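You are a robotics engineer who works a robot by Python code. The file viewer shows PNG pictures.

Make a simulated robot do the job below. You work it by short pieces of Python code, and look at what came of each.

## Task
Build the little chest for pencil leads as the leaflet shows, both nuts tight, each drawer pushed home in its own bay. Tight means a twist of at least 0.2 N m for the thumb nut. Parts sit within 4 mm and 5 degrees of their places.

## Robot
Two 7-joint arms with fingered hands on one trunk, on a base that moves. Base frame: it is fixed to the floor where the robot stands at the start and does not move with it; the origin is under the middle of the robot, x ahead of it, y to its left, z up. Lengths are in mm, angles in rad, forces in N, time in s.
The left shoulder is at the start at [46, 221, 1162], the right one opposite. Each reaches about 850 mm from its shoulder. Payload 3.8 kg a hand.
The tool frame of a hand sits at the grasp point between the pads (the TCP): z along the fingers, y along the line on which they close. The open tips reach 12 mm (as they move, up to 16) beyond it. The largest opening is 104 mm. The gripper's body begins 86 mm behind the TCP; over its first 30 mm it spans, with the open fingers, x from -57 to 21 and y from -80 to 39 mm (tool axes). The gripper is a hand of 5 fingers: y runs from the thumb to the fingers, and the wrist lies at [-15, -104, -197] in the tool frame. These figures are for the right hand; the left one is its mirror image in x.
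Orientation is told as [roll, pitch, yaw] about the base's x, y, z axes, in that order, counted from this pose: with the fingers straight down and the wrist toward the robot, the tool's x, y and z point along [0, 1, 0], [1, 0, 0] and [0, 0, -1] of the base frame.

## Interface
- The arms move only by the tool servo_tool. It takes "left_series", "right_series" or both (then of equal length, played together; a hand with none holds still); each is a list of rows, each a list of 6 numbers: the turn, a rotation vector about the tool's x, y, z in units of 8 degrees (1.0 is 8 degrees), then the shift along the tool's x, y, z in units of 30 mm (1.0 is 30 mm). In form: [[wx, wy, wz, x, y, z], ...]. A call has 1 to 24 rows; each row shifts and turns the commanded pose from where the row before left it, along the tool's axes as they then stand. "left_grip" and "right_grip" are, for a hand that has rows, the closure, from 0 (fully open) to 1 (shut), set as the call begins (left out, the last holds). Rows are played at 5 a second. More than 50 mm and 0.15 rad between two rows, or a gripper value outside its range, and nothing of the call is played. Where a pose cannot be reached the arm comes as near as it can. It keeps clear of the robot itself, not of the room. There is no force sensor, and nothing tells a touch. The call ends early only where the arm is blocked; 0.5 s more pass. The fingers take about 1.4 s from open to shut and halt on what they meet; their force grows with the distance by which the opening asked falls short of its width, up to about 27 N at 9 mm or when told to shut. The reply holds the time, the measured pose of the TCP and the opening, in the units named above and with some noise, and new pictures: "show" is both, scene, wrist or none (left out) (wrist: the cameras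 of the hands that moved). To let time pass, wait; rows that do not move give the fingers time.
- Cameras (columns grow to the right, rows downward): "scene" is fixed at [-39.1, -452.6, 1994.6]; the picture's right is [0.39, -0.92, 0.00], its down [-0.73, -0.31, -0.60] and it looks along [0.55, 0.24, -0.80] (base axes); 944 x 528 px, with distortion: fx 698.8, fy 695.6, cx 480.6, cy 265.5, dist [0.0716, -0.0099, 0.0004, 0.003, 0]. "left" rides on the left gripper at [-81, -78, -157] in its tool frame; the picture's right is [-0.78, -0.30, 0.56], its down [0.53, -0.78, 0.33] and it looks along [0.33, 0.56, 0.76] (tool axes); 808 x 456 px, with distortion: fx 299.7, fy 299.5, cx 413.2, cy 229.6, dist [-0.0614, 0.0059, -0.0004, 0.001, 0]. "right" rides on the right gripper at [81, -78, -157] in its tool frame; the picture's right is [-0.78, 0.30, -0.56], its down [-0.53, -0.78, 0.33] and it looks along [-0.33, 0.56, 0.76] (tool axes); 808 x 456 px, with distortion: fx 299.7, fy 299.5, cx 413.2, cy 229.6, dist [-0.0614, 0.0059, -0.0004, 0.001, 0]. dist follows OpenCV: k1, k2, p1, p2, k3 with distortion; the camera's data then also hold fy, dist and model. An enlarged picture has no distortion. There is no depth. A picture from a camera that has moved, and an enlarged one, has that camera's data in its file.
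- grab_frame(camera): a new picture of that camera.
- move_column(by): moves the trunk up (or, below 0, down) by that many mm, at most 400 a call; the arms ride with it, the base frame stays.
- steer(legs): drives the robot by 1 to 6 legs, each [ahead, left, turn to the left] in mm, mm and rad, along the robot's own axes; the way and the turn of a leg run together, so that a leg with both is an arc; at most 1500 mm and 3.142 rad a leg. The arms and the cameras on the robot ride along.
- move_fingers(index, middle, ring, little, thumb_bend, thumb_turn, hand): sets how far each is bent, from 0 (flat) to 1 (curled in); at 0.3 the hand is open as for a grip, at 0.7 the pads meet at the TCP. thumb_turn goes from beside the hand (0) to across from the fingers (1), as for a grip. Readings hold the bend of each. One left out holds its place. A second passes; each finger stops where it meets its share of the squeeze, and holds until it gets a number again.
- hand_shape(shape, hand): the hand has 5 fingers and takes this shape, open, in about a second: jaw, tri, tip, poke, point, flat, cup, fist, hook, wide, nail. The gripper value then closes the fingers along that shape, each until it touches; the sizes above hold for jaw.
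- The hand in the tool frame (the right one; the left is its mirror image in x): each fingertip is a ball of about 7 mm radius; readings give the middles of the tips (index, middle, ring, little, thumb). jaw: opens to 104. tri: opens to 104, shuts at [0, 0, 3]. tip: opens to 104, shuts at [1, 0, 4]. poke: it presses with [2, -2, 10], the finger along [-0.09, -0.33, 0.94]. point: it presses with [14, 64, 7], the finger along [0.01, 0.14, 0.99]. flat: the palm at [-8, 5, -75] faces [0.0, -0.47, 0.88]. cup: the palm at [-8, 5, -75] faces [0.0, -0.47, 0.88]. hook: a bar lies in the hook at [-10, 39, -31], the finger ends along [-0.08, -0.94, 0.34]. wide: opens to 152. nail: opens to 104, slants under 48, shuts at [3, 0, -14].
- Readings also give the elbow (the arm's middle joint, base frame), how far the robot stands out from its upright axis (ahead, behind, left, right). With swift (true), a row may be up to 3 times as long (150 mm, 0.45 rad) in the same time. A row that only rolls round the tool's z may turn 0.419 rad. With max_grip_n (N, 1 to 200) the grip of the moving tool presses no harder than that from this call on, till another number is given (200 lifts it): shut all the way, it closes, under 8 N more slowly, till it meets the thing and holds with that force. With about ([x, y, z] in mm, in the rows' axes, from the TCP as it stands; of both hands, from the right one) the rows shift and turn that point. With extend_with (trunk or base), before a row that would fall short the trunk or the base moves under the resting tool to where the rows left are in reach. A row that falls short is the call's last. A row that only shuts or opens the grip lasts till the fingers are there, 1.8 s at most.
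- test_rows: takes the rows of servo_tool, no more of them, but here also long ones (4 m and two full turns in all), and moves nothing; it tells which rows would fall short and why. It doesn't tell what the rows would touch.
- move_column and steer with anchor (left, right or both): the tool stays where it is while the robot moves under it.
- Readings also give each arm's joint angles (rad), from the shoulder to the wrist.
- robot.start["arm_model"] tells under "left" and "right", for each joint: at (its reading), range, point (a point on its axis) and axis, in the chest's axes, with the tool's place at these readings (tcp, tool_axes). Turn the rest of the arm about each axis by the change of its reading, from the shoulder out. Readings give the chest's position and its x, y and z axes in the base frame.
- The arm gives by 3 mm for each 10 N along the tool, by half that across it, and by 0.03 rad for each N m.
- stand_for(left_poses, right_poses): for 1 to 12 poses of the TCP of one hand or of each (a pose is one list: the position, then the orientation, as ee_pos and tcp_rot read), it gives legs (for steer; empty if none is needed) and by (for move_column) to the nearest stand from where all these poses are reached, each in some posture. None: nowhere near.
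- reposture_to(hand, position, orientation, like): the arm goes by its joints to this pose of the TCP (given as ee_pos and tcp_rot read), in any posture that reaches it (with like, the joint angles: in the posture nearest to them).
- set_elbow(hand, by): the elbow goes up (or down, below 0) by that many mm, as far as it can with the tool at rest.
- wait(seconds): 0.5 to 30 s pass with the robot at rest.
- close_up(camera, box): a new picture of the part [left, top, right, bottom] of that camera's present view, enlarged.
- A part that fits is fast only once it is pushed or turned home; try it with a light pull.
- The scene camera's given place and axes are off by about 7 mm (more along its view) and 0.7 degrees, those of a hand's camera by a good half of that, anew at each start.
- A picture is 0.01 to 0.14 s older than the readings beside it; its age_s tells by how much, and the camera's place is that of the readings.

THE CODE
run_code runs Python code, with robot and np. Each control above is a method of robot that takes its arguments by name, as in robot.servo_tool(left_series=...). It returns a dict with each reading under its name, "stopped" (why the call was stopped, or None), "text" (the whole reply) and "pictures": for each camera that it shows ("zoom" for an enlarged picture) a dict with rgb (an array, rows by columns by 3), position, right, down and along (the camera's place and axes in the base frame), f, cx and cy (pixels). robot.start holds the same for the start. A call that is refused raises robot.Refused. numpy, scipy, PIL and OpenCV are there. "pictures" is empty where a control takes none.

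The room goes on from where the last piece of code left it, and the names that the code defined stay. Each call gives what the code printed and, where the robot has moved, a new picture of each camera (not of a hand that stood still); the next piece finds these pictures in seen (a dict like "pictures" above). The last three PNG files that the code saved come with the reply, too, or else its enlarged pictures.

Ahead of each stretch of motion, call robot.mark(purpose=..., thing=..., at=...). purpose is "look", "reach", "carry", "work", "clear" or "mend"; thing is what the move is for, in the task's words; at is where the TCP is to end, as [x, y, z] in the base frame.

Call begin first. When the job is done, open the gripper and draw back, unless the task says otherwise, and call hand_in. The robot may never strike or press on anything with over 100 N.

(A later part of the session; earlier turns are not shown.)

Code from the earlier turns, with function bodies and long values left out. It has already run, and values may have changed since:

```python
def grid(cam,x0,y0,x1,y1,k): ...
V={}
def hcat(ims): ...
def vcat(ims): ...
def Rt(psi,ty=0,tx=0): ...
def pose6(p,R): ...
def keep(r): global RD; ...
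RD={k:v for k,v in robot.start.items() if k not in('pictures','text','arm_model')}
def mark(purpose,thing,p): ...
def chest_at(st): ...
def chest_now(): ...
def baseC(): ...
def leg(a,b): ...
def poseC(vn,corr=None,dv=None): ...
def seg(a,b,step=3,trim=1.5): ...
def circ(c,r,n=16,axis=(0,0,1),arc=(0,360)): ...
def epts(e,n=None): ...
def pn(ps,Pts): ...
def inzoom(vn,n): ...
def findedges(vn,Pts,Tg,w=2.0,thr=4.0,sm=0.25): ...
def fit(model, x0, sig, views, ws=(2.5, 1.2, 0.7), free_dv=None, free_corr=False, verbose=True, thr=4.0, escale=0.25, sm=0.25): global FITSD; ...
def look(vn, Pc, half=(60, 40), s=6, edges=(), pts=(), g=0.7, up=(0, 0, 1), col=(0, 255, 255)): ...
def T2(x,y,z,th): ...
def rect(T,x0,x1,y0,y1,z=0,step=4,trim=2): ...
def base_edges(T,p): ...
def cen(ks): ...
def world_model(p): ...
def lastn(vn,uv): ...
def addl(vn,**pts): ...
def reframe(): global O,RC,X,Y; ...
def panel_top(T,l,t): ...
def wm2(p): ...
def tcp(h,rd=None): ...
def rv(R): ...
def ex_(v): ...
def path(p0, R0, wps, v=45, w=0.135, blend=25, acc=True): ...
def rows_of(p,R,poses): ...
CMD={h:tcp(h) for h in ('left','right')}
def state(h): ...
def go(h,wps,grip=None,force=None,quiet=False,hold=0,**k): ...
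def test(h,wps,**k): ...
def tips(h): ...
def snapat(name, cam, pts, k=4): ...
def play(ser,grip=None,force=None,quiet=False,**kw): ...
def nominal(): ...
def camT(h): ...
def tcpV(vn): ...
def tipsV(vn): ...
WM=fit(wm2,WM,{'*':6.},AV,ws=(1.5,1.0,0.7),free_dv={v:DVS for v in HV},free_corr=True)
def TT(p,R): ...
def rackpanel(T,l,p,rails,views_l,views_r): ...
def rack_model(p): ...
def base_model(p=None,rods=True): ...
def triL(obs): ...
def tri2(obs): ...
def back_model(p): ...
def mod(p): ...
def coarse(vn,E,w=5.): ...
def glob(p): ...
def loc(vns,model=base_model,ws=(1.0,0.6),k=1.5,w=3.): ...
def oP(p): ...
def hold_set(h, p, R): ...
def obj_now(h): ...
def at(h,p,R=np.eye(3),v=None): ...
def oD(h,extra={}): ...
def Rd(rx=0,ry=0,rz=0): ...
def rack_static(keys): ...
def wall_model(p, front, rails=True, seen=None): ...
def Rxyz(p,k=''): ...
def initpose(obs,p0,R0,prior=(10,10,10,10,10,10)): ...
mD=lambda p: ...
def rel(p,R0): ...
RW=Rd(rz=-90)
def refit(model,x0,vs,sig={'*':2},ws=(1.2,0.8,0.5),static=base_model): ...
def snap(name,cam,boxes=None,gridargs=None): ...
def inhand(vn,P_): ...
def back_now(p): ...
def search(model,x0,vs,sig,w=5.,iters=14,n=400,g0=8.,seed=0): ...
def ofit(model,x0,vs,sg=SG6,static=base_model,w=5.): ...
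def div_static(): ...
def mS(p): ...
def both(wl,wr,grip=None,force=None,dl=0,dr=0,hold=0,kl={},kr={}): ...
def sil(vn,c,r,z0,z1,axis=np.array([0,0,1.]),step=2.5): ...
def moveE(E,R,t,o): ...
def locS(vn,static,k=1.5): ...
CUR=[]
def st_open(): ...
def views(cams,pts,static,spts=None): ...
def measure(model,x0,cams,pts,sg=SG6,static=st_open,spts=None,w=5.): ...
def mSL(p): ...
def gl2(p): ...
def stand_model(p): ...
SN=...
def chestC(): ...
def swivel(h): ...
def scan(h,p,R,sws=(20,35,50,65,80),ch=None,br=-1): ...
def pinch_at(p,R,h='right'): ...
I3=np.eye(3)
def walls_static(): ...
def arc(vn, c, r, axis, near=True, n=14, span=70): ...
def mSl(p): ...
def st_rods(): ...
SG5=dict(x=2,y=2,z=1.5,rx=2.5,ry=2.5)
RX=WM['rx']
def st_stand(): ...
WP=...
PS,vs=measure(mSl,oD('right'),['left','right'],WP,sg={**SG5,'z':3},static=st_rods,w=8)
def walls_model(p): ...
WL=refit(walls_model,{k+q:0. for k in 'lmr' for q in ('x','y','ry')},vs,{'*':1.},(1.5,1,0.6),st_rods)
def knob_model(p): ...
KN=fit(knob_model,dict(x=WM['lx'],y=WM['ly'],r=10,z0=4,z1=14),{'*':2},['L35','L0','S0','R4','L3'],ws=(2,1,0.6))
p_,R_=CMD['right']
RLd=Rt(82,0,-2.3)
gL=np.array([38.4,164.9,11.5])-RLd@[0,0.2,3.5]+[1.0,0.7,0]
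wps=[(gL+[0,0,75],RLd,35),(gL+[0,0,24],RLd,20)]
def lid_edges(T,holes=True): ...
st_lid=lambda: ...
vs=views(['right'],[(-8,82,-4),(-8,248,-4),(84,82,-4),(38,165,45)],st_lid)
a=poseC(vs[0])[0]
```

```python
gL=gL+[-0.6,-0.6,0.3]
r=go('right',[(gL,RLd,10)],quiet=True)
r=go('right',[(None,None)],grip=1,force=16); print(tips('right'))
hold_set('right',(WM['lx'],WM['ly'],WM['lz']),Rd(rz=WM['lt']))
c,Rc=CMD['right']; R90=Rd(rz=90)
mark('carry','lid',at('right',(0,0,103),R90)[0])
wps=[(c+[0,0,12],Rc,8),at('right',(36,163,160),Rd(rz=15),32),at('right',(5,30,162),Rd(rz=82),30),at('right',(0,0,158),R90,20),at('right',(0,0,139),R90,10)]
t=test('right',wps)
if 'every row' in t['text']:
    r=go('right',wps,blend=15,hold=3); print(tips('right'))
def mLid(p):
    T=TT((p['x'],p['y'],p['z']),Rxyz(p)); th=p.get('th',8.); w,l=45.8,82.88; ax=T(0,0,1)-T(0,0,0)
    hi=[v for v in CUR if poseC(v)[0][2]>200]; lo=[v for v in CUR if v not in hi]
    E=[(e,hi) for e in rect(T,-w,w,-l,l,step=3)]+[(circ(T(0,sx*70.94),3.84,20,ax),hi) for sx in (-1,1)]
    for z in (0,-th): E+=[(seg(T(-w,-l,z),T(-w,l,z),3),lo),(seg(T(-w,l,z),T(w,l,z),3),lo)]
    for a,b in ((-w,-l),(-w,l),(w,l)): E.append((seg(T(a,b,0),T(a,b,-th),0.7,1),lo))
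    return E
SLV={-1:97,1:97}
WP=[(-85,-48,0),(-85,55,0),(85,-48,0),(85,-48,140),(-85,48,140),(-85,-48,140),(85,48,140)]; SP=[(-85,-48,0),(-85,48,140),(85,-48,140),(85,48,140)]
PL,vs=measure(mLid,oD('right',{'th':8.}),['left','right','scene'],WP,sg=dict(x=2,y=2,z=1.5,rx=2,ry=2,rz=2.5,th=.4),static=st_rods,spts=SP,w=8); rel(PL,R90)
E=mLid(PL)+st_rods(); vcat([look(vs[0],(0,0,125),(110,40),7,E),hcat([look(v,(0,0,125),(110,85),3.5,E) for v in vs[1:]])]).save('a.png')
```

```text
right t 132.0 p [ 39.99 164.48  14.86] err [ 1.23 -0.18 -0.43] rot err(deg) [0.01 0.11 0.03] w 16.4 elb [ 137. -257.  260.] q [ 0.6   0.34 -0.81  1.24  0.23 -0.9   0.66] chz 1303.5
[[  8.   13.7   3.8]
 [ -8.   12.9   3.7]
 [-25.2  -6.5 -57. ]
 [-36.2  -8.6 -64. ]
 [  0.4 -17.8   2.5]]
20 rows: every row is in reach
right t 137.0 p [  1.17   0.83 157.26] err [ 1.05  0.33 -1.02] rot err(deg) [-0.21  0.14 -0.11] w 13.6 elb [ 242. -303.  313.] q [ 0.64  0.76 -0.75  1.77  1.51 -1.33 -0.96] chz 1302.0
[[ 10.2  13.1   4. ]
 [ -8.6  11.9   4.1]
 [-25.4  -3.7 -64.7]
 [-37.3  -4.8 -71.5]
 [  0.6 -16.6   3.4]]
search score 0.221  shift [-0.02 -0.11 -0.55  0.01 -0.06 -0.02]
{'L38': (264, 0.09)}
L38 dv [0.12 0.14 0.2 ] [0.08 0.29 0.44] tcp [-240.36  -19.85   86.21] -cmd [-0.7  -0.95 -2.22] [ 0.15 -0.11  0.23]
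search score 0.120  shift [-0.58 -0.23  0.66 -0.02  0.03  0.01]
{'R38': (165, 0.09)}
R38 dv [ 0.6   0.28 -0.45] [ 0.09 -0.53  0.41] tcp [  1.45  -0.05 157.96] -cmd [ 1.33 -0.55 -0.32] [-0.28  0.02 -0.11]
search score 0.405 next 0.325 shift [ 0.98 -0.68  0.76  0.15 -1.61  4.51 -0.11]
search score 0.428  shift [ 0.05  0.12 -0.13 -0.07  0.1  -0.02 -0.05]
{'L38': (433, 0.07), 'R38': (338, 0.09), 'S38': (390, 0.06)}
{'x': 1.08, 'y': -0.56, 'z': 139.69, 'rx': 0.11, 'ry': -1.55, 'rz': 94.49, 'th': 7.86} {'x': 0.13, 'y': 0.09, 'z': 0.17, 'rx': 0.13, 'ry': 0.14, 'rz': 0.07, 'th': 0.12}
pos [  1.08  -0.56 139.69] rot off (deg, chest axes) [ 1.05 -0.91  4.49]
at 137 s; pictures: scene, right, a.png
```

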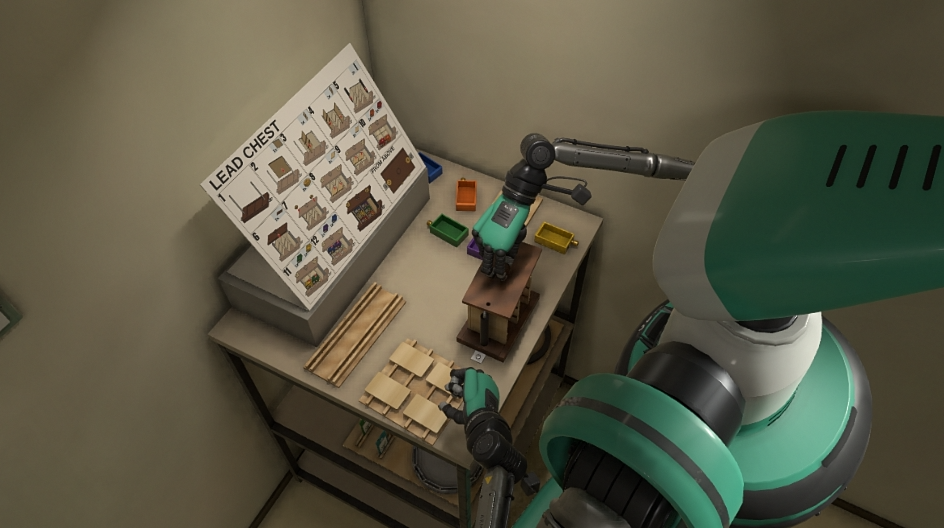

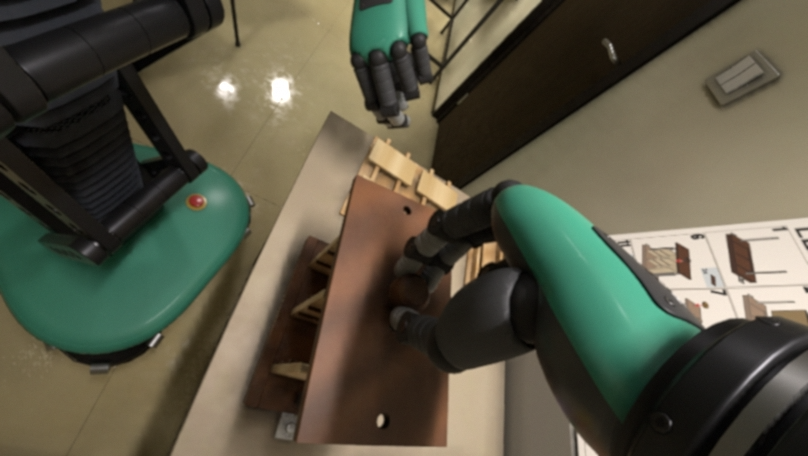

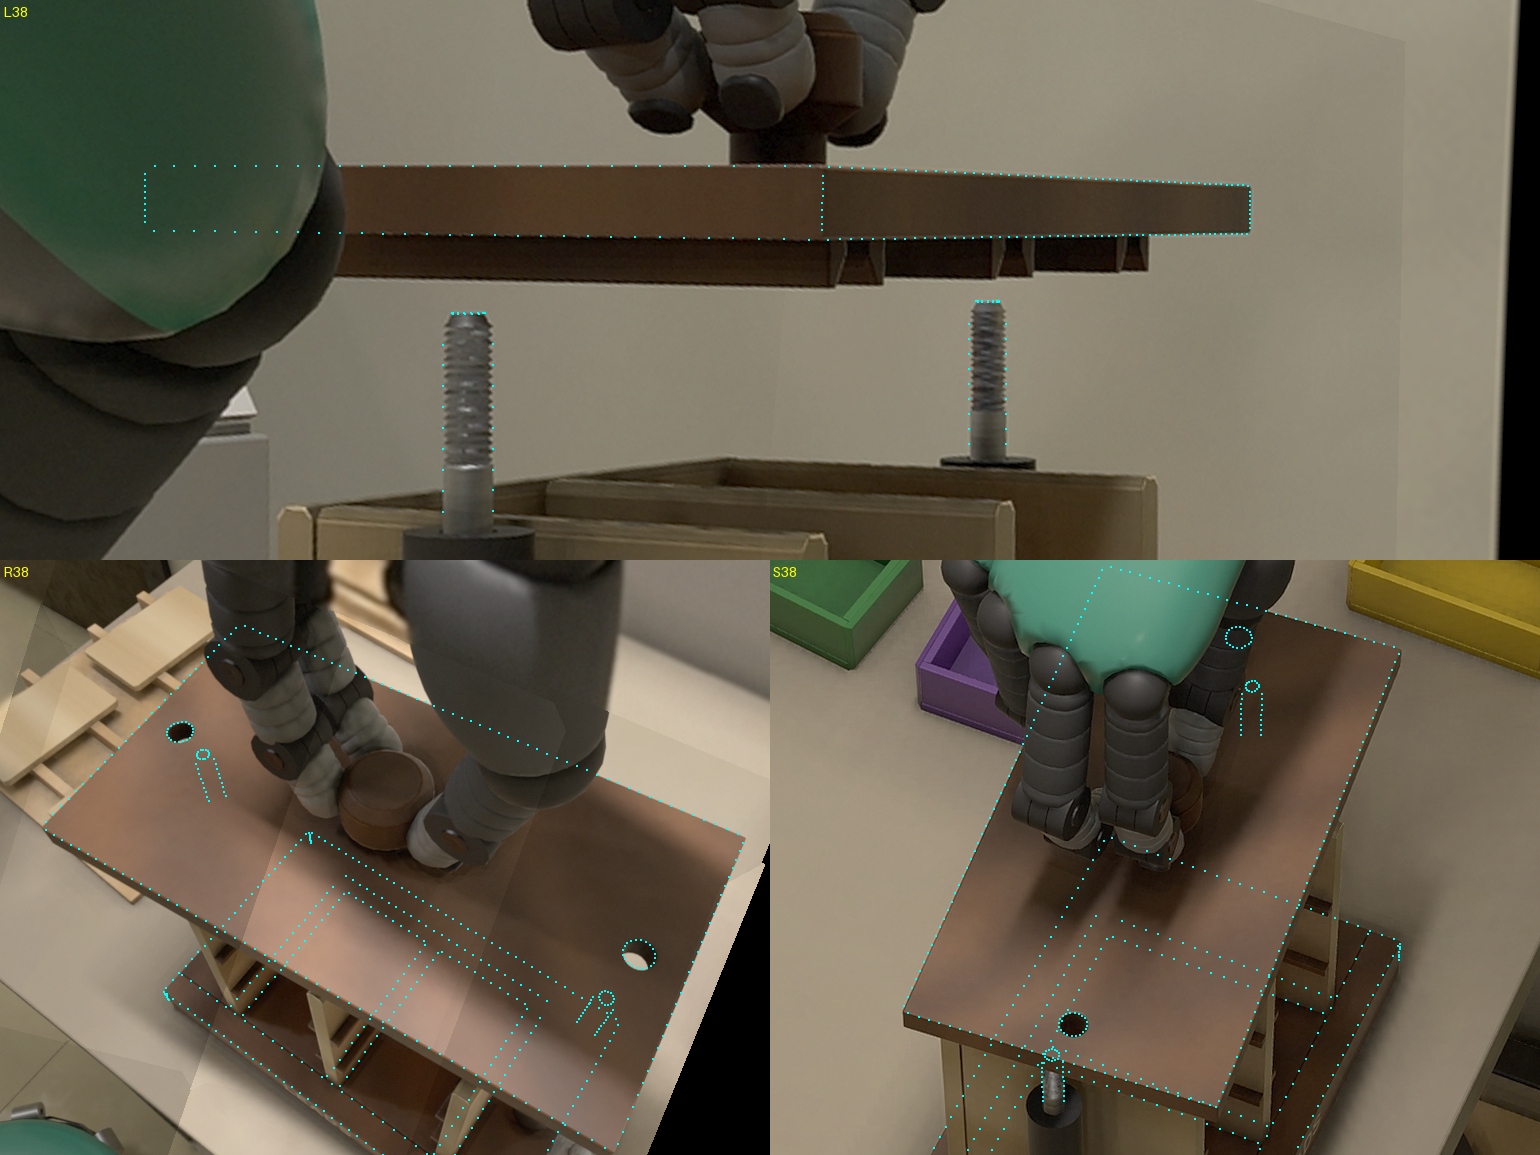

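```python
hold_set('right',*oP(PL))
r=go('right',[at('right',(0,0,131.8),R90,4)],hold=3)
PL,vs=measure(mLid,oD('right',{'th':7.9}),['left','right','scene'],WP,sg=dict(x=1,y=1,z=1,rx=1,ry=1,rz=1.5),static=st_rods,spts=SP,w=5); rel(PL,R90)
E=mLid(PL)+st_rods(); vcat([look(vs[0],(0,0,120),(110,35),7,E),hcat([look(v,(0,0,125),(110,70),3.5,E) for v in vs[1:]])]).save('a.png')
```

```text
right t 138.3 p [ -0.89   1.58 150.16] err [-0.32  0.12 -0.22] rot err(deg) [0.11 0.25 0.19] w 14.7 elb [ 243. -309.  311.] q [ 0.61  0.76 -0.74  1.78  1.5  -1.28 -0.91] chz 1302.0
search score 0.198  shift [-0.23 -0.16 -0.7   0.05 -0.09 -0.04]
{'L39': (262, 0.11)}
L39 dv [0.32 0.21 0.25] [0.03 0.65 0.51] tcp [-240.2   -19.77   86.21] -cmd [-0.53 -0.86 -2.22] [ 0.14 -0.09  0.24]
search score 0.119  shift [-0.6   0.4  -0.04 -0.01  0.06  0.01]
{'R39': (172, 0.09)}
R39 dv [ 0.77 -0.34 -0.34] [-0.3  -0.46  0.09] tcp [  0.61   1.03 150.02] -cmd [ 1.18 -0.43 -0.36] [0.14 0.28 0.17]
search score 0.449  shift [-0.29 -0.04  0.05  0.1   0.86 -0.18]
search score 0.418  shift [-0.05  0.    0.03 -0.02 -0.02  0.  ]
{'L39': (434, 0.11), 'R39': (348, 0.09), 'S39': (395, 0.07)}
{'x': -0.23, 'y': -0.07, 'z': 131.88, 'rx': 0.07, 'ry': 0.88, 'rz': 89.81, 'th': 7.9} {'x': 0.12, 'y': 0.09, 'z': 0.16, 'rx': 0.12, 'ry': 0.14, 'rz': 0.07, 'th': 0.01}
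pos [ -0.23  -0.07 131.88] rot off (deg, chest axes) [-0.52  0.61 -0.19]
at 138 s; pictures: scene, right, a.png
```

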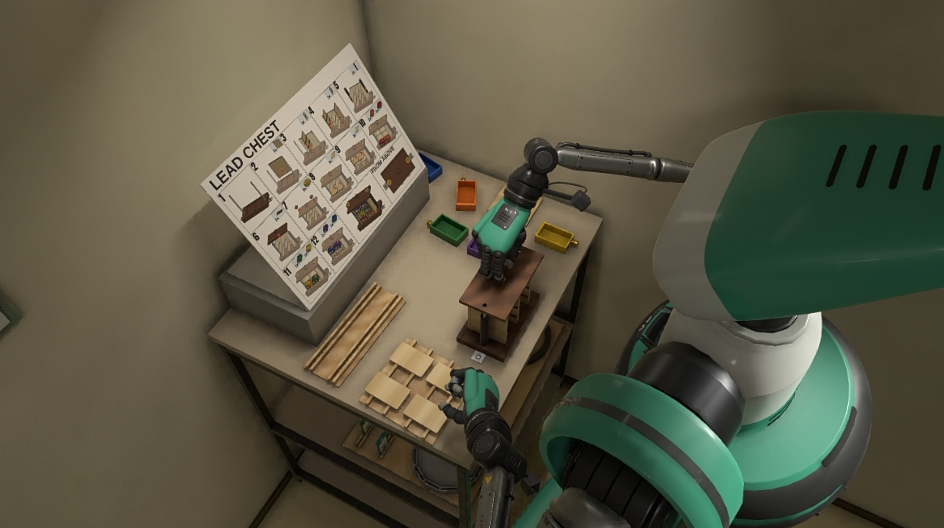

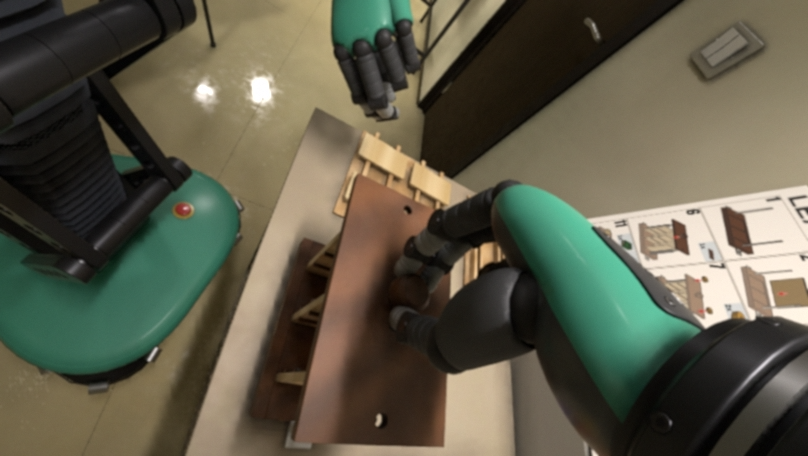

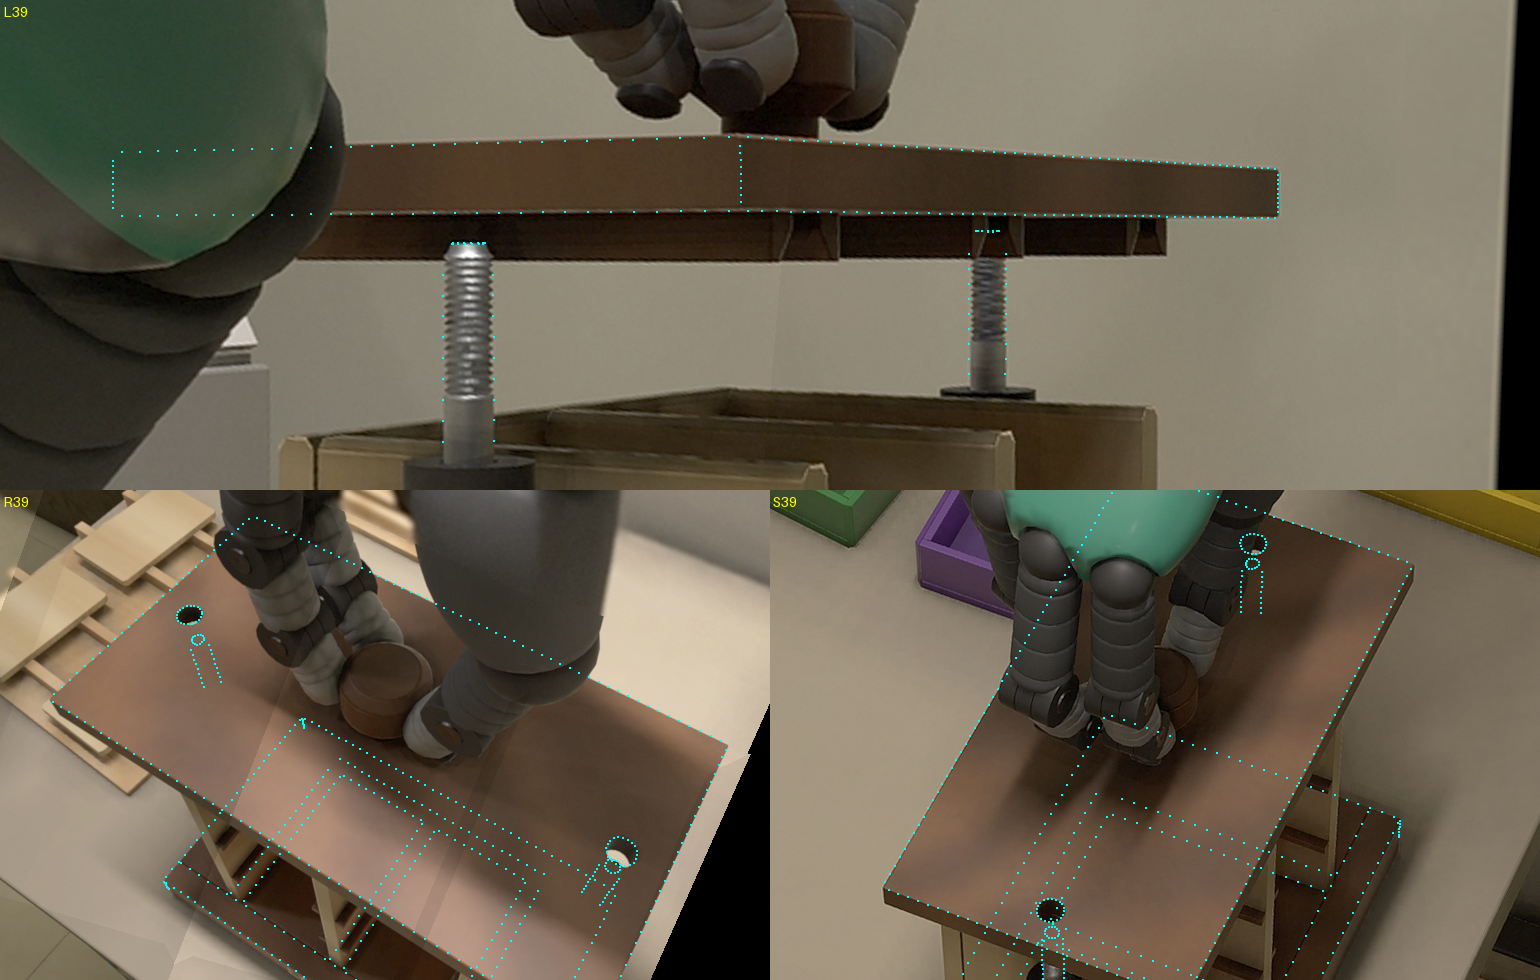

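```python
hold_set('right',*oP(PL))
mark('work','lid',at('right',(0,0,103),R90)[0])
r=go('right',[at('right',(0,0,130),R90,2),at('right',(0,0,124),R90,3)],blend=0)
if tcp('right')[0][2]-CMD['right'][0][2]<2.5:
    r=go('right',[at('right',(0,0,110),R90,5),at('right',(0,0,102.2),R90,2.5)],blend=0,hold=2)
WP=[(-85,-48,0),(-85,55,0),(85,-48,0),(85,-48,125),(-85,48,125),(-85,-48,125),(85,48,125)]; SP=[(-85,-48,0),(-85,48,110),(85,-48,110),(85,48,110)]
SLV={-1:105,1:105}
PL,vs=measure(mLid,oD('right',{'th':7.9}),['left','right','scene'],WP,sg=dict(x=1,y=1,z=2.5,rx=1.5,ry=1.5,rz=1),static=st_rods,spts=SP,w=7); rel(PL,R90)
E=mLid(PL)+st_rods(); vcat([look(vs[0],(0,0,100),(110,35),7,E),hcat([look(v,(0,0,100),(110,70),3.5,E) for v in vs[1:]])]).save('a.png')
```

```text
right t 139.4 p [  0.07   0.75 140.86] err [ 0.61 -0.61 -1.64] rot err(deg) [-0.03  0.18 -0.08] w 14.7 elb [ 239. -310.  308.] q [ 0.6   0.76 -0.75  1.77  1.48 -1.27 -0.92] chz 1302.0
right t 141.0 p [ -0.47   0.01 121.56] err [ 0.07 -1.35  0.86] rot err(deg) [0.08 0.16 0.03] w 12.3 elb [ 238. -311.  300.] q [ 0.58  0.75 -0.76  1.74  1.46 -1.24 -0.96] chz 1302.1
search score 0.209  shift [ 0.25 -0.22 -0.37 -0.02 -0.05  0.01]
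{'L40': (248, 0.09)}
L40 dv [-0.01  0.26  0.16] [0.29 0.4  0.25] tcp [-240.43  -20.05   86.35] -cmd [-0.77 -1.14 -2.08] [ 0.18 -0.1   0.22]
search score 0.154  shift [ 0.67  0.53  0.75 -0.01  0.05  0.02]
{'R40': (200, 0.08)}
R40 dv [-0.49 -0.54 -0.79] [0.5  0.21 0.17] tcp [  0.35   0.51 121.75] -cmd [ 0.89 -0.85  1.04] [-0.03  0.19  0.08]
search score 0.453  shift [-0.23  0.09  0.81  0.08 -0.09 -0.64]
search score 0.393  shift [ 0.01 -0.03 -0.01 -0.04  0.05 -0.02]
{'L40': (433, 0.07), 'R40': (365, 0.06), 'S40': (407, 0.06)}
{'x': -0.22, 'y': 0.07, 'z': 102.99, 'rx': 0.07, 'ry': -0.07, 'rz': 89.35, 'th': 7.9} {'x': 0.1, 'y': 0.08, 'z': 0.13, 'rx': 0.11, 'ry': 0.13, 'rz': 0.07, 'th': 0.01}
pos [ -0.22   0.07 102.99] rot off (deg, chest axes) [ 0.09 -0.   -0.65]
at 141 s; pictures: scene, right, a.png
```

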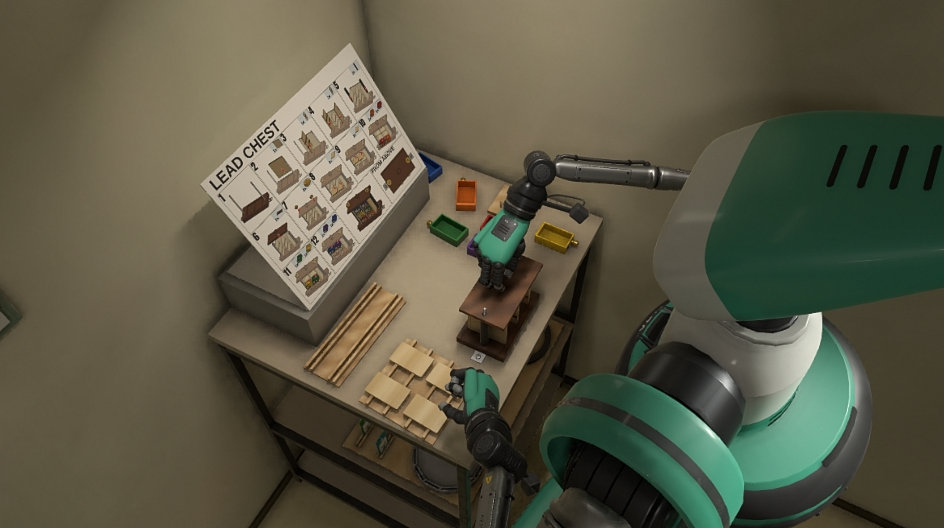

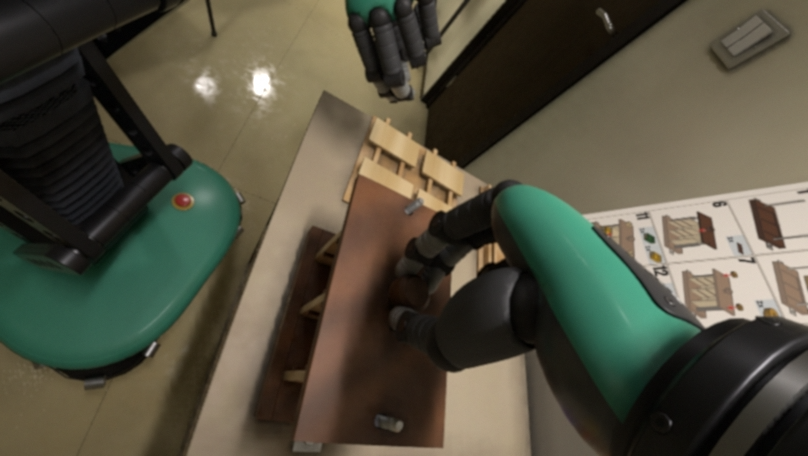

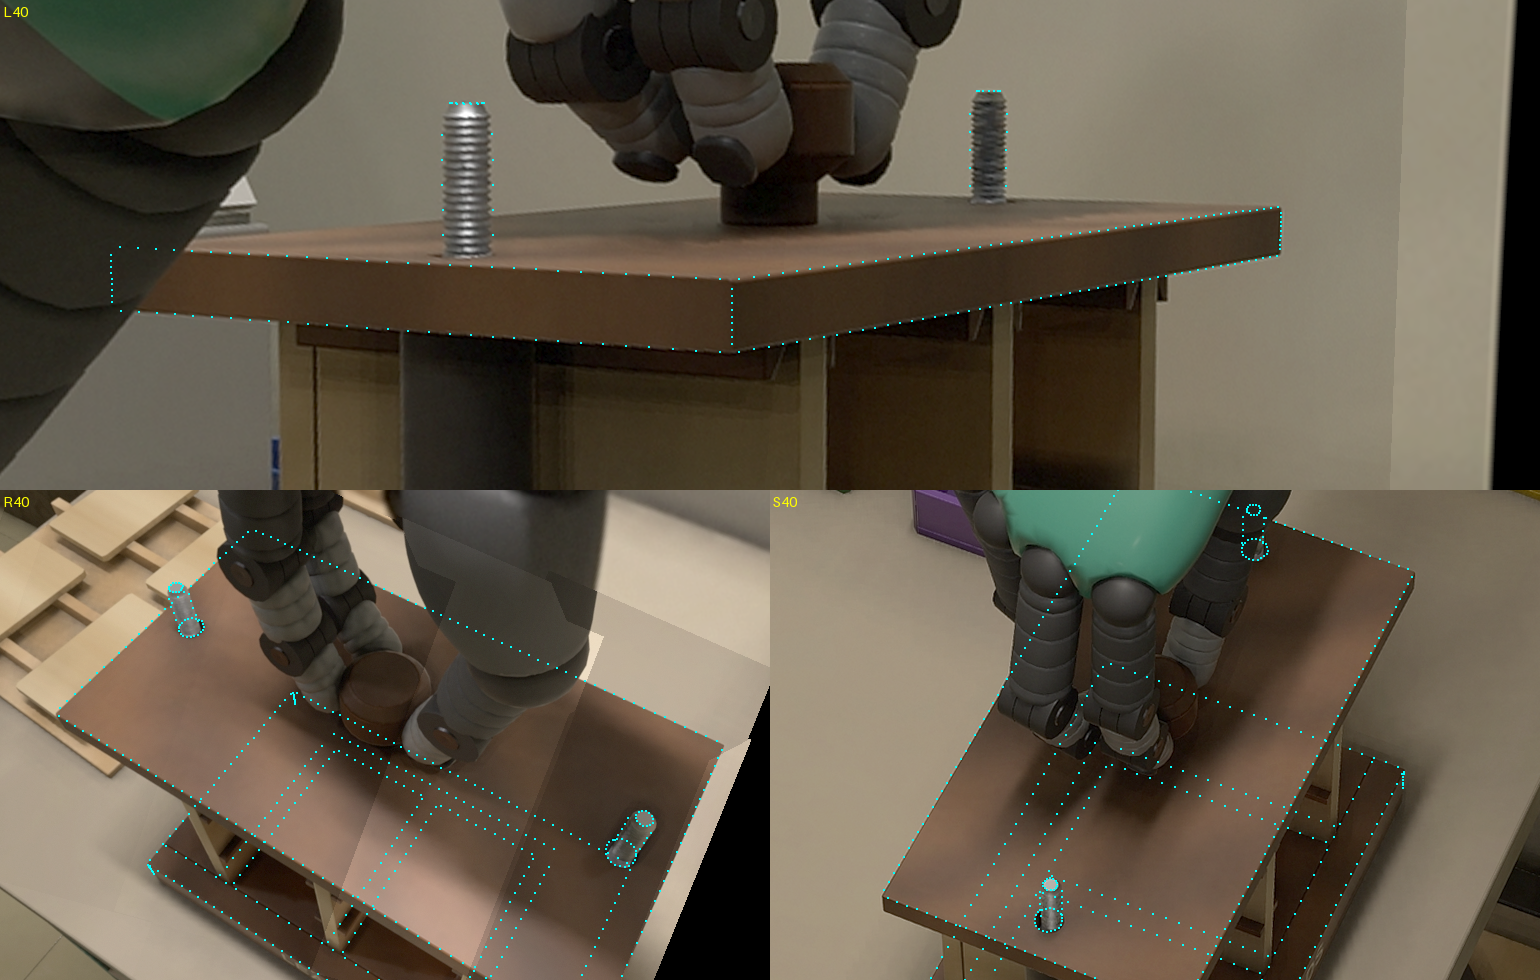

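```python
p_,R_=CMD['right']
mark('clear','lid',p_+[30,20,45])
r=go('right',[(None,None)],grip=0.64,quiet=True)
RN1=Rt(60,0,-1); gN=pinch_at((SN['n1x'],SN['n1y'],0.3),RN1)+[0.7,0.4,0]
r=go('right',[(p_+[0,0,42],R_,22),((150,60,150),Rt(115))],quiet=True)
mark('reach','thumb nut',gN)
r=keep(robot.hand_shape(shape='tip',hand='right'))
wps=[(gN+[-5,0,70],RN1,35),(gN+[0,0,24],RN1,20)]
t=test('right',wps)
r=go('right',wps,grip=0.65,hold=2); print(tips('right'))
def nut_top(c,ax=(0,0,1)): return [(circ(c,12.74,32,ax),None),(circ(c,3.28,16,ax),None)]
def drawer_top(x,y,t,z=None):
    T=T2(x,y,WM['dz'] if z is None else z,t); return [(e,None) for e in rect(T,-22.05,22.05,-37.1,37.1,step=3)]
st_n=lambda:nut_top((SN['n1x'],SN['n1y'],SN['nz']))+nut_top((SN['n2x'],SN['n2y'],SN['nz']))
vs=views(['right'],[(240,80,5),(330,115,5),(260,96,40),(260,135,0)],st_n)
a=poseC(vs[0])[0]
look(vs[0],(270,100,8),(55,45),7,st_n()+[circ(x,7,40,axis=x-a) for x in tipsV(vs[0])[[0,4]]]).save('a.png')
```

```text
11 rows: every row is in reach
right t 149.1 p [260.49  94.81  25.46] err [-0.92 -1.31 -2.45] rot err(deg) [-0.28  0.03  0.31] w 36.0 elb [ 224. -331.  283.] q [ 0.44  0.69 -0.57  1.36  0.35 -0.93  0.76] chz 1304.1
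[[ -0.3  25.1   4.1]
 [ -9.4  -4.4 -46.6]
 [-25.4  -7.2 -54.8]
 [-36.1  -8.6 -61.1]
 [  0.3 -25.9   3.4]]
search score 0.268  shift [ 1.28  0.91 -0.56 -0.   -0.02  0.03]
{'R41': (72, 0.13)}
R41 dv [-0.85 -0.7  -0.22] [-0.3   0.28 -0.22] tcp [260.36  95.08  25.44] -cmd [-1.05 -1.04 -2.47] [-0.16  0.11  0.3 ]
at 149 s; pictures: scene, right, a.png
```

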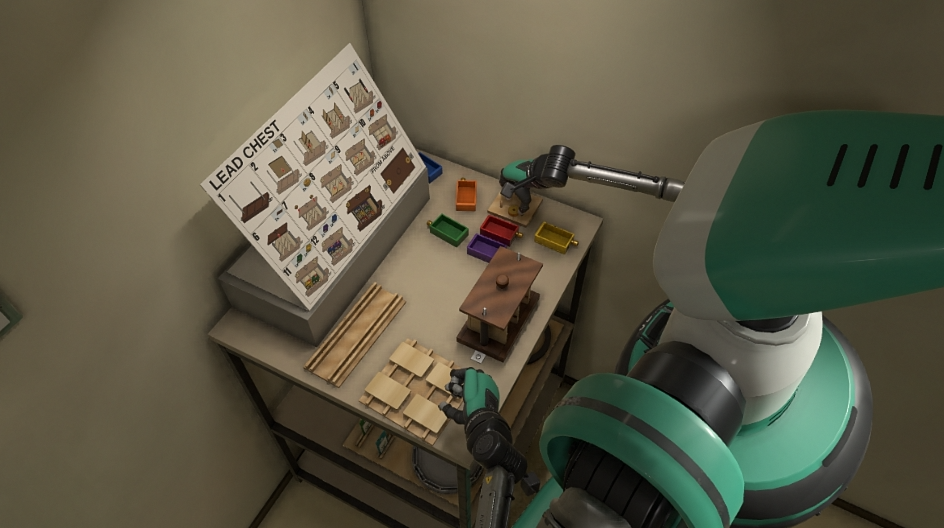

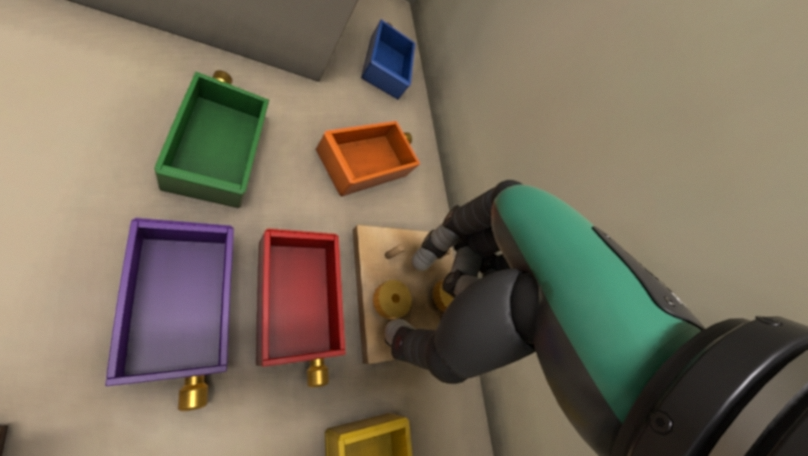

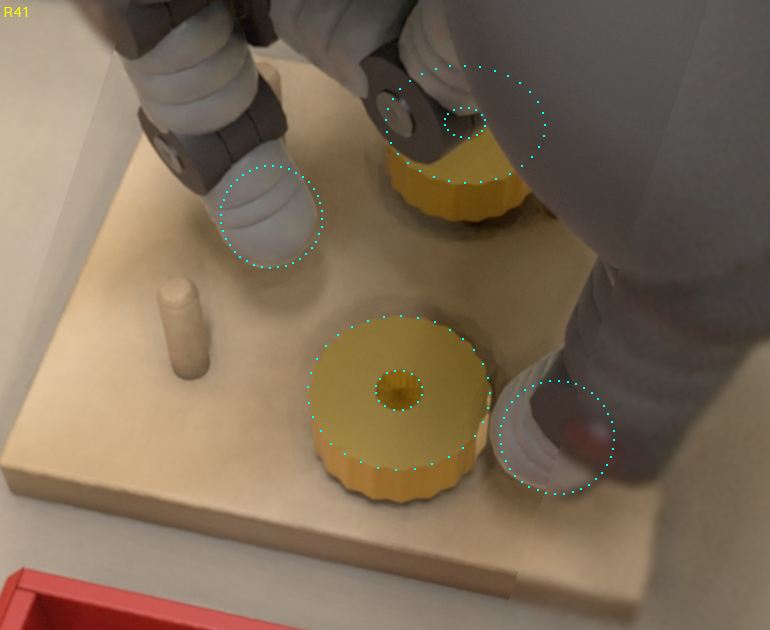

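```python
V[vs[0]]['z']+=grid('right',100,10,430,420,4); RDR=vs[0]
gN=gN+[0.3,0.7,2.2]
r=go('right',[(gN,RN1,8)],quiet=True)
r=go('right',[(None,None)],grip=1,force=12); print(tips('right'))
hold_set('right',np.array([SN['n1x'],SN['n1y'],SN['nz']])+[1,1.1,2.3],I3)
c,Rc=CMD['right']
mark('carry','thumb nut',at('right',(-RX,0,134),Rd(rz=140))[0])
wps=[(c+[0,0,20],Rc,10),(c+[-40,-10,150],Rd(rz=25)@Rc,35),at('right',(-20,10,175),Rd(rz=115)),at('right',(-RX,0,160),Rd(rz=140),25),at('right',(-RX,0,140),Rd(rz=140),10)]
t=test('right',wps)
if 'every row' in t['text']:
    r=go('right',wps,blend=15,hold=3); print(tips('right'),swivel('right'),{k:v for k,v in RD.items() if 'allow' in k})
def st_lidon():
    E=[(e,vs_) for e,vs_ in mLid(dict(x=-0.2,y=0.05,z=103,rx=0,ry=0,rz=LIDT,th=7.9))]
    for vn in CUR:
        for sx in (-1,1):
            if sx not in NUTON: E+=sil(vn,(sx*RX,0,0),3.0,105,118,step=1.5)
    lo=[v for v in CUR if poseC(v)[0][2]<200]
    E+=[(e,lo) for e,_ in base_model(rods=False)]
    return E
LIDT=89.4; NUTON=[]
def mNut(p):
    R=Rxyz(p); c=np.array([p['x'],p['y'],p['z']]); ax=R[:,2]; E=[]
    for vn in CUR:
        if poseC(vn)[0][2]>200: E+=[(circ(c,12.74,32,ax),[vn]),(circ(c,3.28,20,ax),[vn])]
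        else: E+=sil(vn,c,12.8,-9.5,-0.5,ax,1)+[arc(vn,c,12.74,ax,n=20),arc(vn,c-ax*10,12.74,ax,n=20)]
    return E
WP=[(-85,-48,0),(85,-48,0),(85,-48,125),(-85,48,150),(-85,-48,150),(85,48,125)]; SP=[(-85,48,110),(-85,-48,110),(0,0,150)]
vs=views(['left','right','scene'],WP,st_lidon,SP)
PN=oD('right'); E=mNut(PN)+st_lidon(); hcat([look(v,(-RX,0,128),(30,30),9,E) for v in vs]).save('a.png')
```

```text
right t 151.6 p [261.37  96.38   6.56] err [-0.33 -0.44  0.45] rot err(deg) [-0.28  0.03  0.31] w 19.3 elb [ 216. -326.  277.] q [ 0.44  0.65 -0.58  1.29  0.33 -0.88  0.76] chz 1304.1
[[  0.4  16.7   4.1]
 [ -8.7  -3.6 -52.4]
 [-25.1  -7.2 -59.3]
 [-36.4  -6.7 -65.9]
 [  0.4 -18.2   3.4]]
25 rows: every row is in reach
right t 157.7 p [-70.64  -0.42 138.46] err [ 0.92 -0.84 -0.4 ] rot err(deg) [-0.25  0.19 -0.11] w 19.3 elb [ 183. -239.  307.] q [ 0.79  0.48 -0.92  1.54  1.52 -1.55 -1.31] chz 1303.5
[[ -0.5  15.7   4.3]
 [ -9.   -3.  -59.5]
 [-24.3  -4.4 -65.3]
 [-37.   -6.3 -70.2]
 [  0.4 -18.2   3.4]] 52.0 {"left joints allow a turn about the tool's z of": [3.665, -0.698], "right joints allow a turn about the tool's z of": [2.793, -2.094]}
search score 0.290  shift [ 0.08 -0.35 -0.31  0.02 -0.02 -0.01]
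{'L42': (398, 0.08)}
L42 dv [-0.13  0.36  0.32] [-0.74  0.17  0.31] tcp [-240.67  -19.8    86.21] -cmd [-1.01 -0.9  -2.22] [ 0.1  -0.12  0.22]
search score 0.387  shift [-0.99 -1.38  0.18  0.02  0.05  0.01]
{'R42': (131, 0.07)}
R42 dv [ 1.12  1.01 -0.08] [ 0.49 -0.57 -0.15] tcp [-70.3    0.48 139.98] -cmd [1.25 0.06 1.12] [-0.04  0.18 -0.19]
at 158 s; pictures: scene, right, a.png
```

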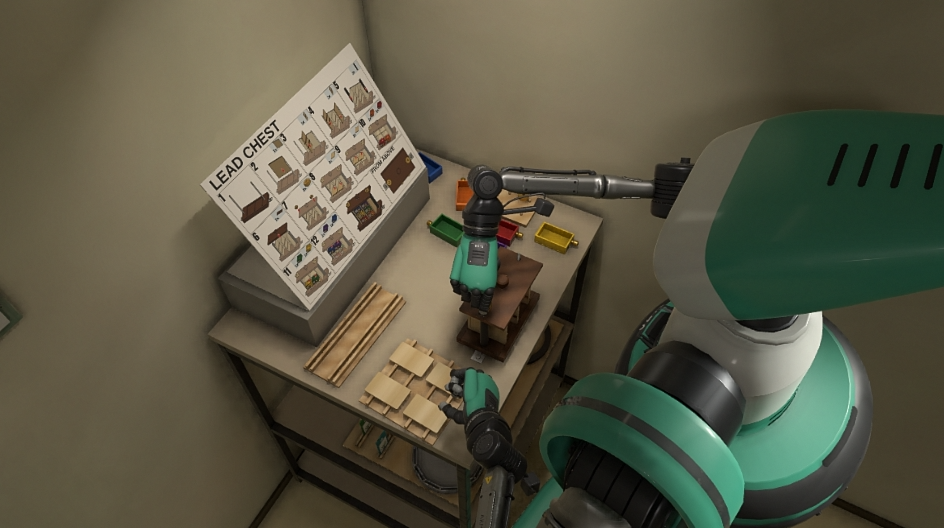

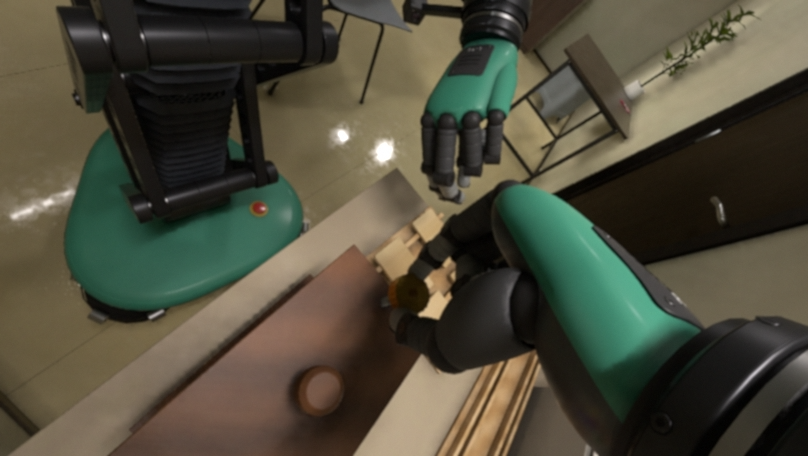

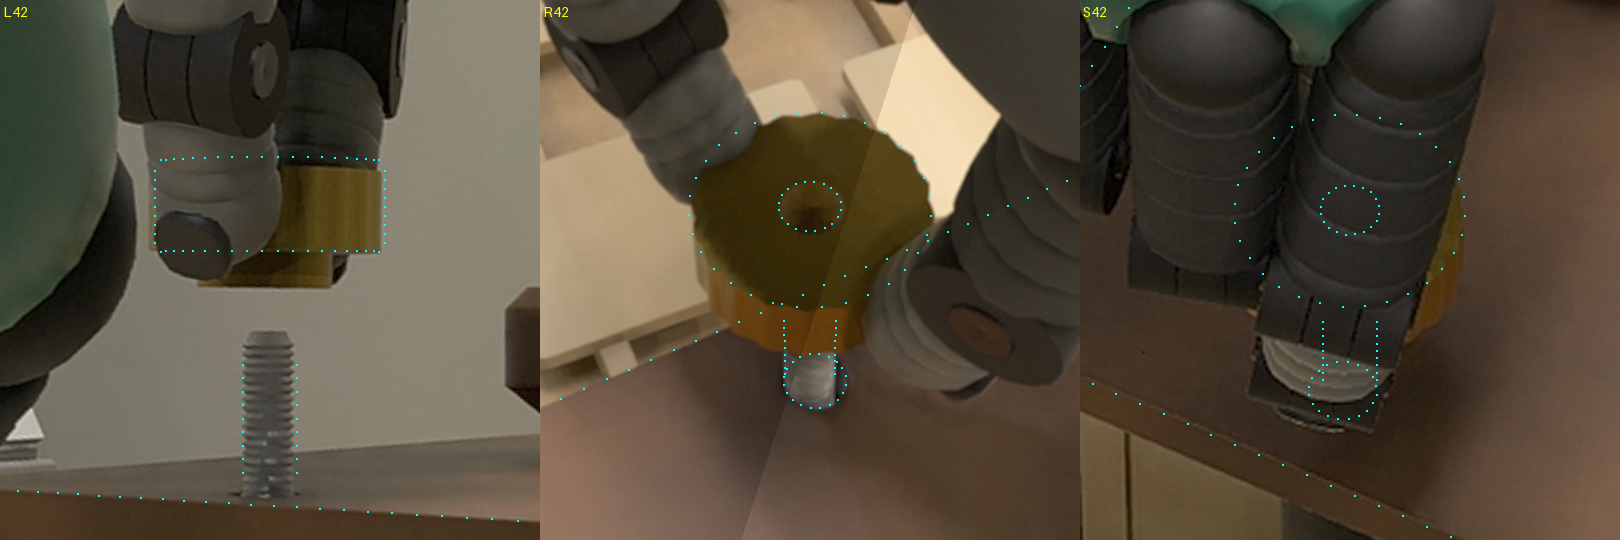

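```python
def mNut(p):
    R=Rxyz(p); c=np.array([p['x'],p['y'],p['z']]); ax=R[:,2]; E=[]
    for vn in CUR:
        if poseC(vn)[0][2]>200: E+=[(circ(c,12.74,32,ax),[vn]),(circ(c,3.28,20,ax),[vn])]
        else: E+=sil(vn,c,12.85,-8.7,-0.3,ax,0.7)+sil(vn,c,7.4,-12.8,-9.2,ax,0.7)+[arc(vn,c,12.74,ax,n=20),arc(vn,c-ax*9,12.74,ax,n=20),arc(vn,c-ax*13,7.4,ax,n=20)]
    return E
CUR[:]=vs[:2]
PN=ofit(mNut,dict(x=-RX,y=0,z=139,rx=0,ry=0,rz=0),vs[:2],dict(x=1,y=1,z=1,rx=2,ry=2),st_lidon)
E=mNut(PN); hcat([look(v,(-RX,0,128),(25,25),12,E) for v in vs[:2]]).save('a.png')
```

```text
search score 0.359  shift [-0.29  0.46  0.03  0.43 -0.34]
search score 0.332  shift [ 0.03  0.02 -0.02  0.01 -0.15]
{'L42': (476, 0.09), 'R42': (181, 0.09)}
{'x': -71.28, 'y': 0.42, 'z': 139.04, 'rx': 0.42, 'ry': -0.12, 'rz': 0.0} {'x': 0.25, 'y': 0.2, 'z': 0.21, 'rx': 1.0, 'ry': 1.09, 'rz': 0.01}
at 158 s; pictures: a.png
```

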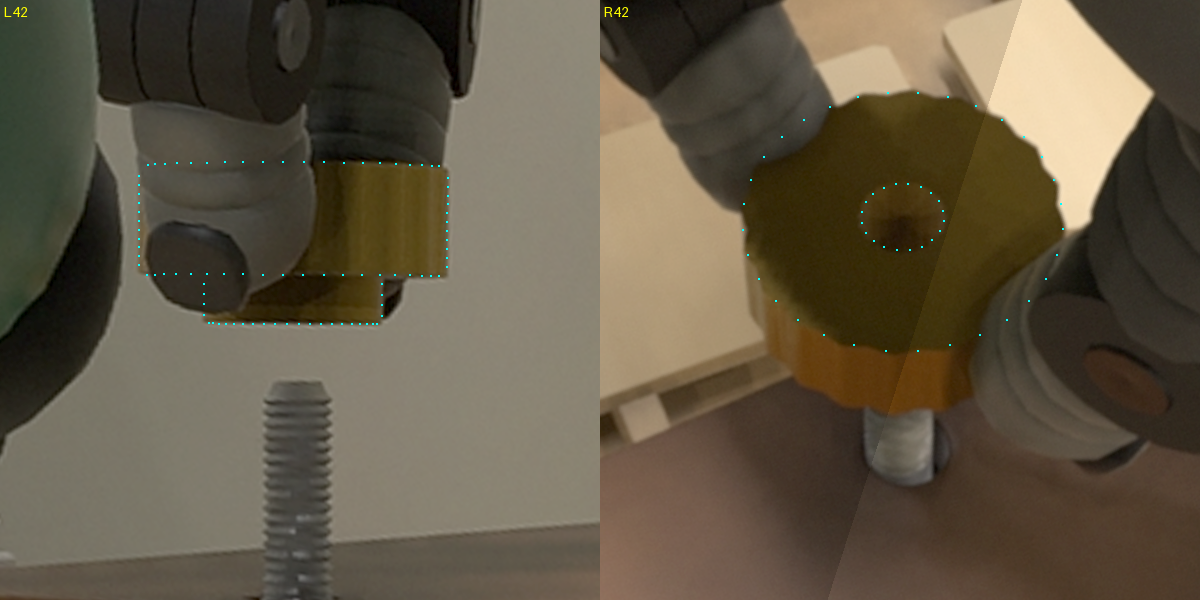

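```python
import inspect
print(CUR, list(V)[-8:])
state('right'); state('left'); print(tips('right'))
```

```text
['L42', 'R42'] ['S39', 'L40', 'R40', 'S40', 'R41', 'L42', 'R42', 'S42']
right t 157.7 p [-70.64  -0.42 138.46] err [ 0.92 -0.84 -0.4 ] rot err(deg) [-0.25  0.19 -0.11] w 19.3 elb [ 183. -239.  307.] q [ 0.79  0.48 -0.92  1.54  1.52 -1.55 -1.31] chz 1303.5
left t 157.7 p [-238.62  -18.99   86.16] err [ 1.04 -0.08 -2.27] rot err(deg) [ 0.08 -0.06  0.36] w 15.1 elb [-639. -269.  317.] q [-0.11  1.04 -0.83  2.29 -0.35 -0.56 -0.05] chz 1303.5
[[ -0.5  15.7   4.3]
 [ -9.   -3.  -59.5]
 [-24.3  -4.4 -65.3]
 [-37.   -6.3 -70.2]
 [  0.4 -18.2   3.4]]
at 158 s; pictures: none, as the robot has not moved
```

```python
E=mNut(PN)
ims=[look(v,(-71,0,130),(45,35),7,edges=E) for v in ('L42','R42')]
hcat(ims).save('/tmp/a.png')
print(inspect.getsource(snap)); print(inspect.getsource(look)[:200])
```

```text
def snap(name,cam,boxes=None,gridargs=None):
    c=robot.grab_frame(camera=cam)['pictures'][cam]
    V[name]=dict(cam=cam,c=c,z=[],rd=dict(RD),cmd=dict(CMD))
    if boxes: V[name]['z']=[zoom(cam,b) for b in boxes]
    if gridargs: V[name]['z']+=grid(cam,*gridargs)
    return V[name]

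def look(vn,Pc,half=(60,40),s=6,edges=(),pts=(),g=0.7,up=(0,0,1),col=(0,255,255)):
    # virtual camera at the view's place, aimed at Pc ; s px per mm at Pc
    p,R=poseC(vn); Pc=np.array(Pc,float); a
at 158 s; pictures: a.png
```

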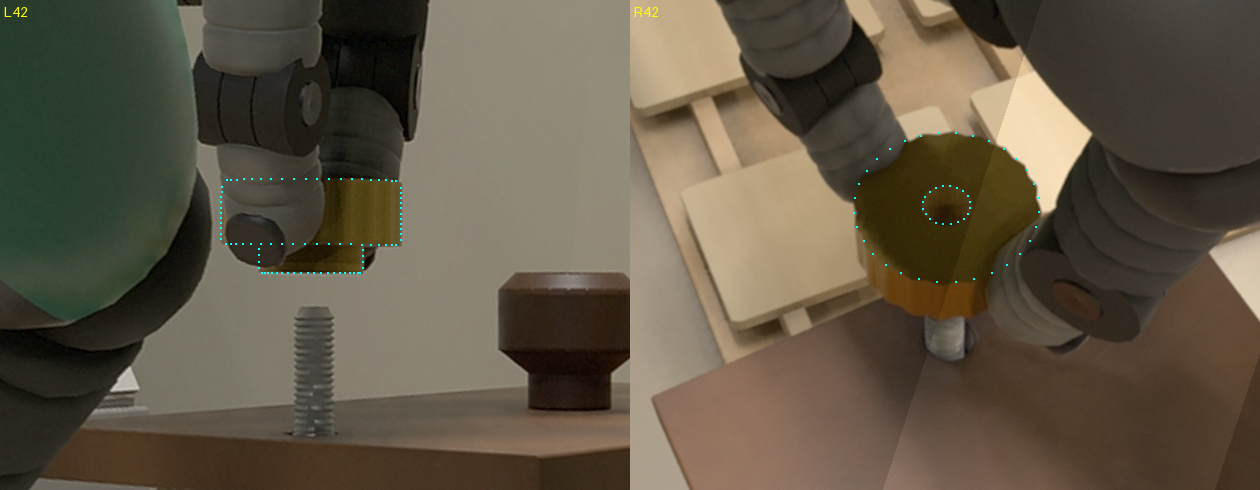

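```python
hold_set('right',*oP(PN))
mark('carry','thumb nut',(-RX,0,133))
go('right',[at('right',(-RX,0,136),I3,4),at('right',(-RX,0,132.5),I3,2)],hold=2,blend=1)
PN2,vs=measure(mNut,oD('right'),['left','right'],WP,sg=dict(x=1,y=1,z=2,rx=2,ry=2),static=st_lidon)
hcat([look(v,(-71,0,125),(45,35),7,edges=mNut(PN2)) for v in vs]).save('/tmp/a.png')
```

```text
right t 158.8 p [-71.23   0.84 131.96] err [-0.01  0.85 -0.36] rot err(deg) [ 0.17  0.07 -0.11] w 19.3 elb [ 182. -238.  304.] q [ 0.78  0.48 -0.92  1.53  1.51 -1.54 -1.32] chz 1303.5
search score 0.291  shift [-0.   -0.3  -0.42  0.07 -0.03 -0.02]
{'L43': (401, 0.08)}
L43 dv [-0.26  0.28  0.39] [-0.97  0.41  0.32] tcp [-240.73  -19.79   86.22] -cmd [-1.06 -0.89 -2.21] [ 0.08 -0.11  0.23]
search score 0.329 next 0.323 shift [ 0.36 -0.56  0.42  0.03  0.    0.02]
{'R43': (109, 0.02)}
R43 dv [-0.29  0.4  -0.3 ] [ 0.12  0.12 -0.02] tcp [-69.6   -0.05 133.64] -cmd [ 1.61 -0.04  1.33] [ 0.25  0.06 -0.07]
search score 0.346  shift [-0.16  0.51 -0.11  0.52  0.53]
search score 0.322  shift [ 0.03  0.01 -0.03  0.01 -0.11]
{'L43': (472, 0.07), 'R43': (155, 0.06)}
{'x': -71.1, 'y': 0.49, 'z': 132.44, 'rx': 0.59, 'ry': 0.7, 'rz': 0.0} {'x': 0.26, 'y': 0.2, 'z': 0.21, 'rx': 1.03, 'ry': 1.17, 'rz': 0.01}
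at 159 s; pictures: scene, right, a.png
```

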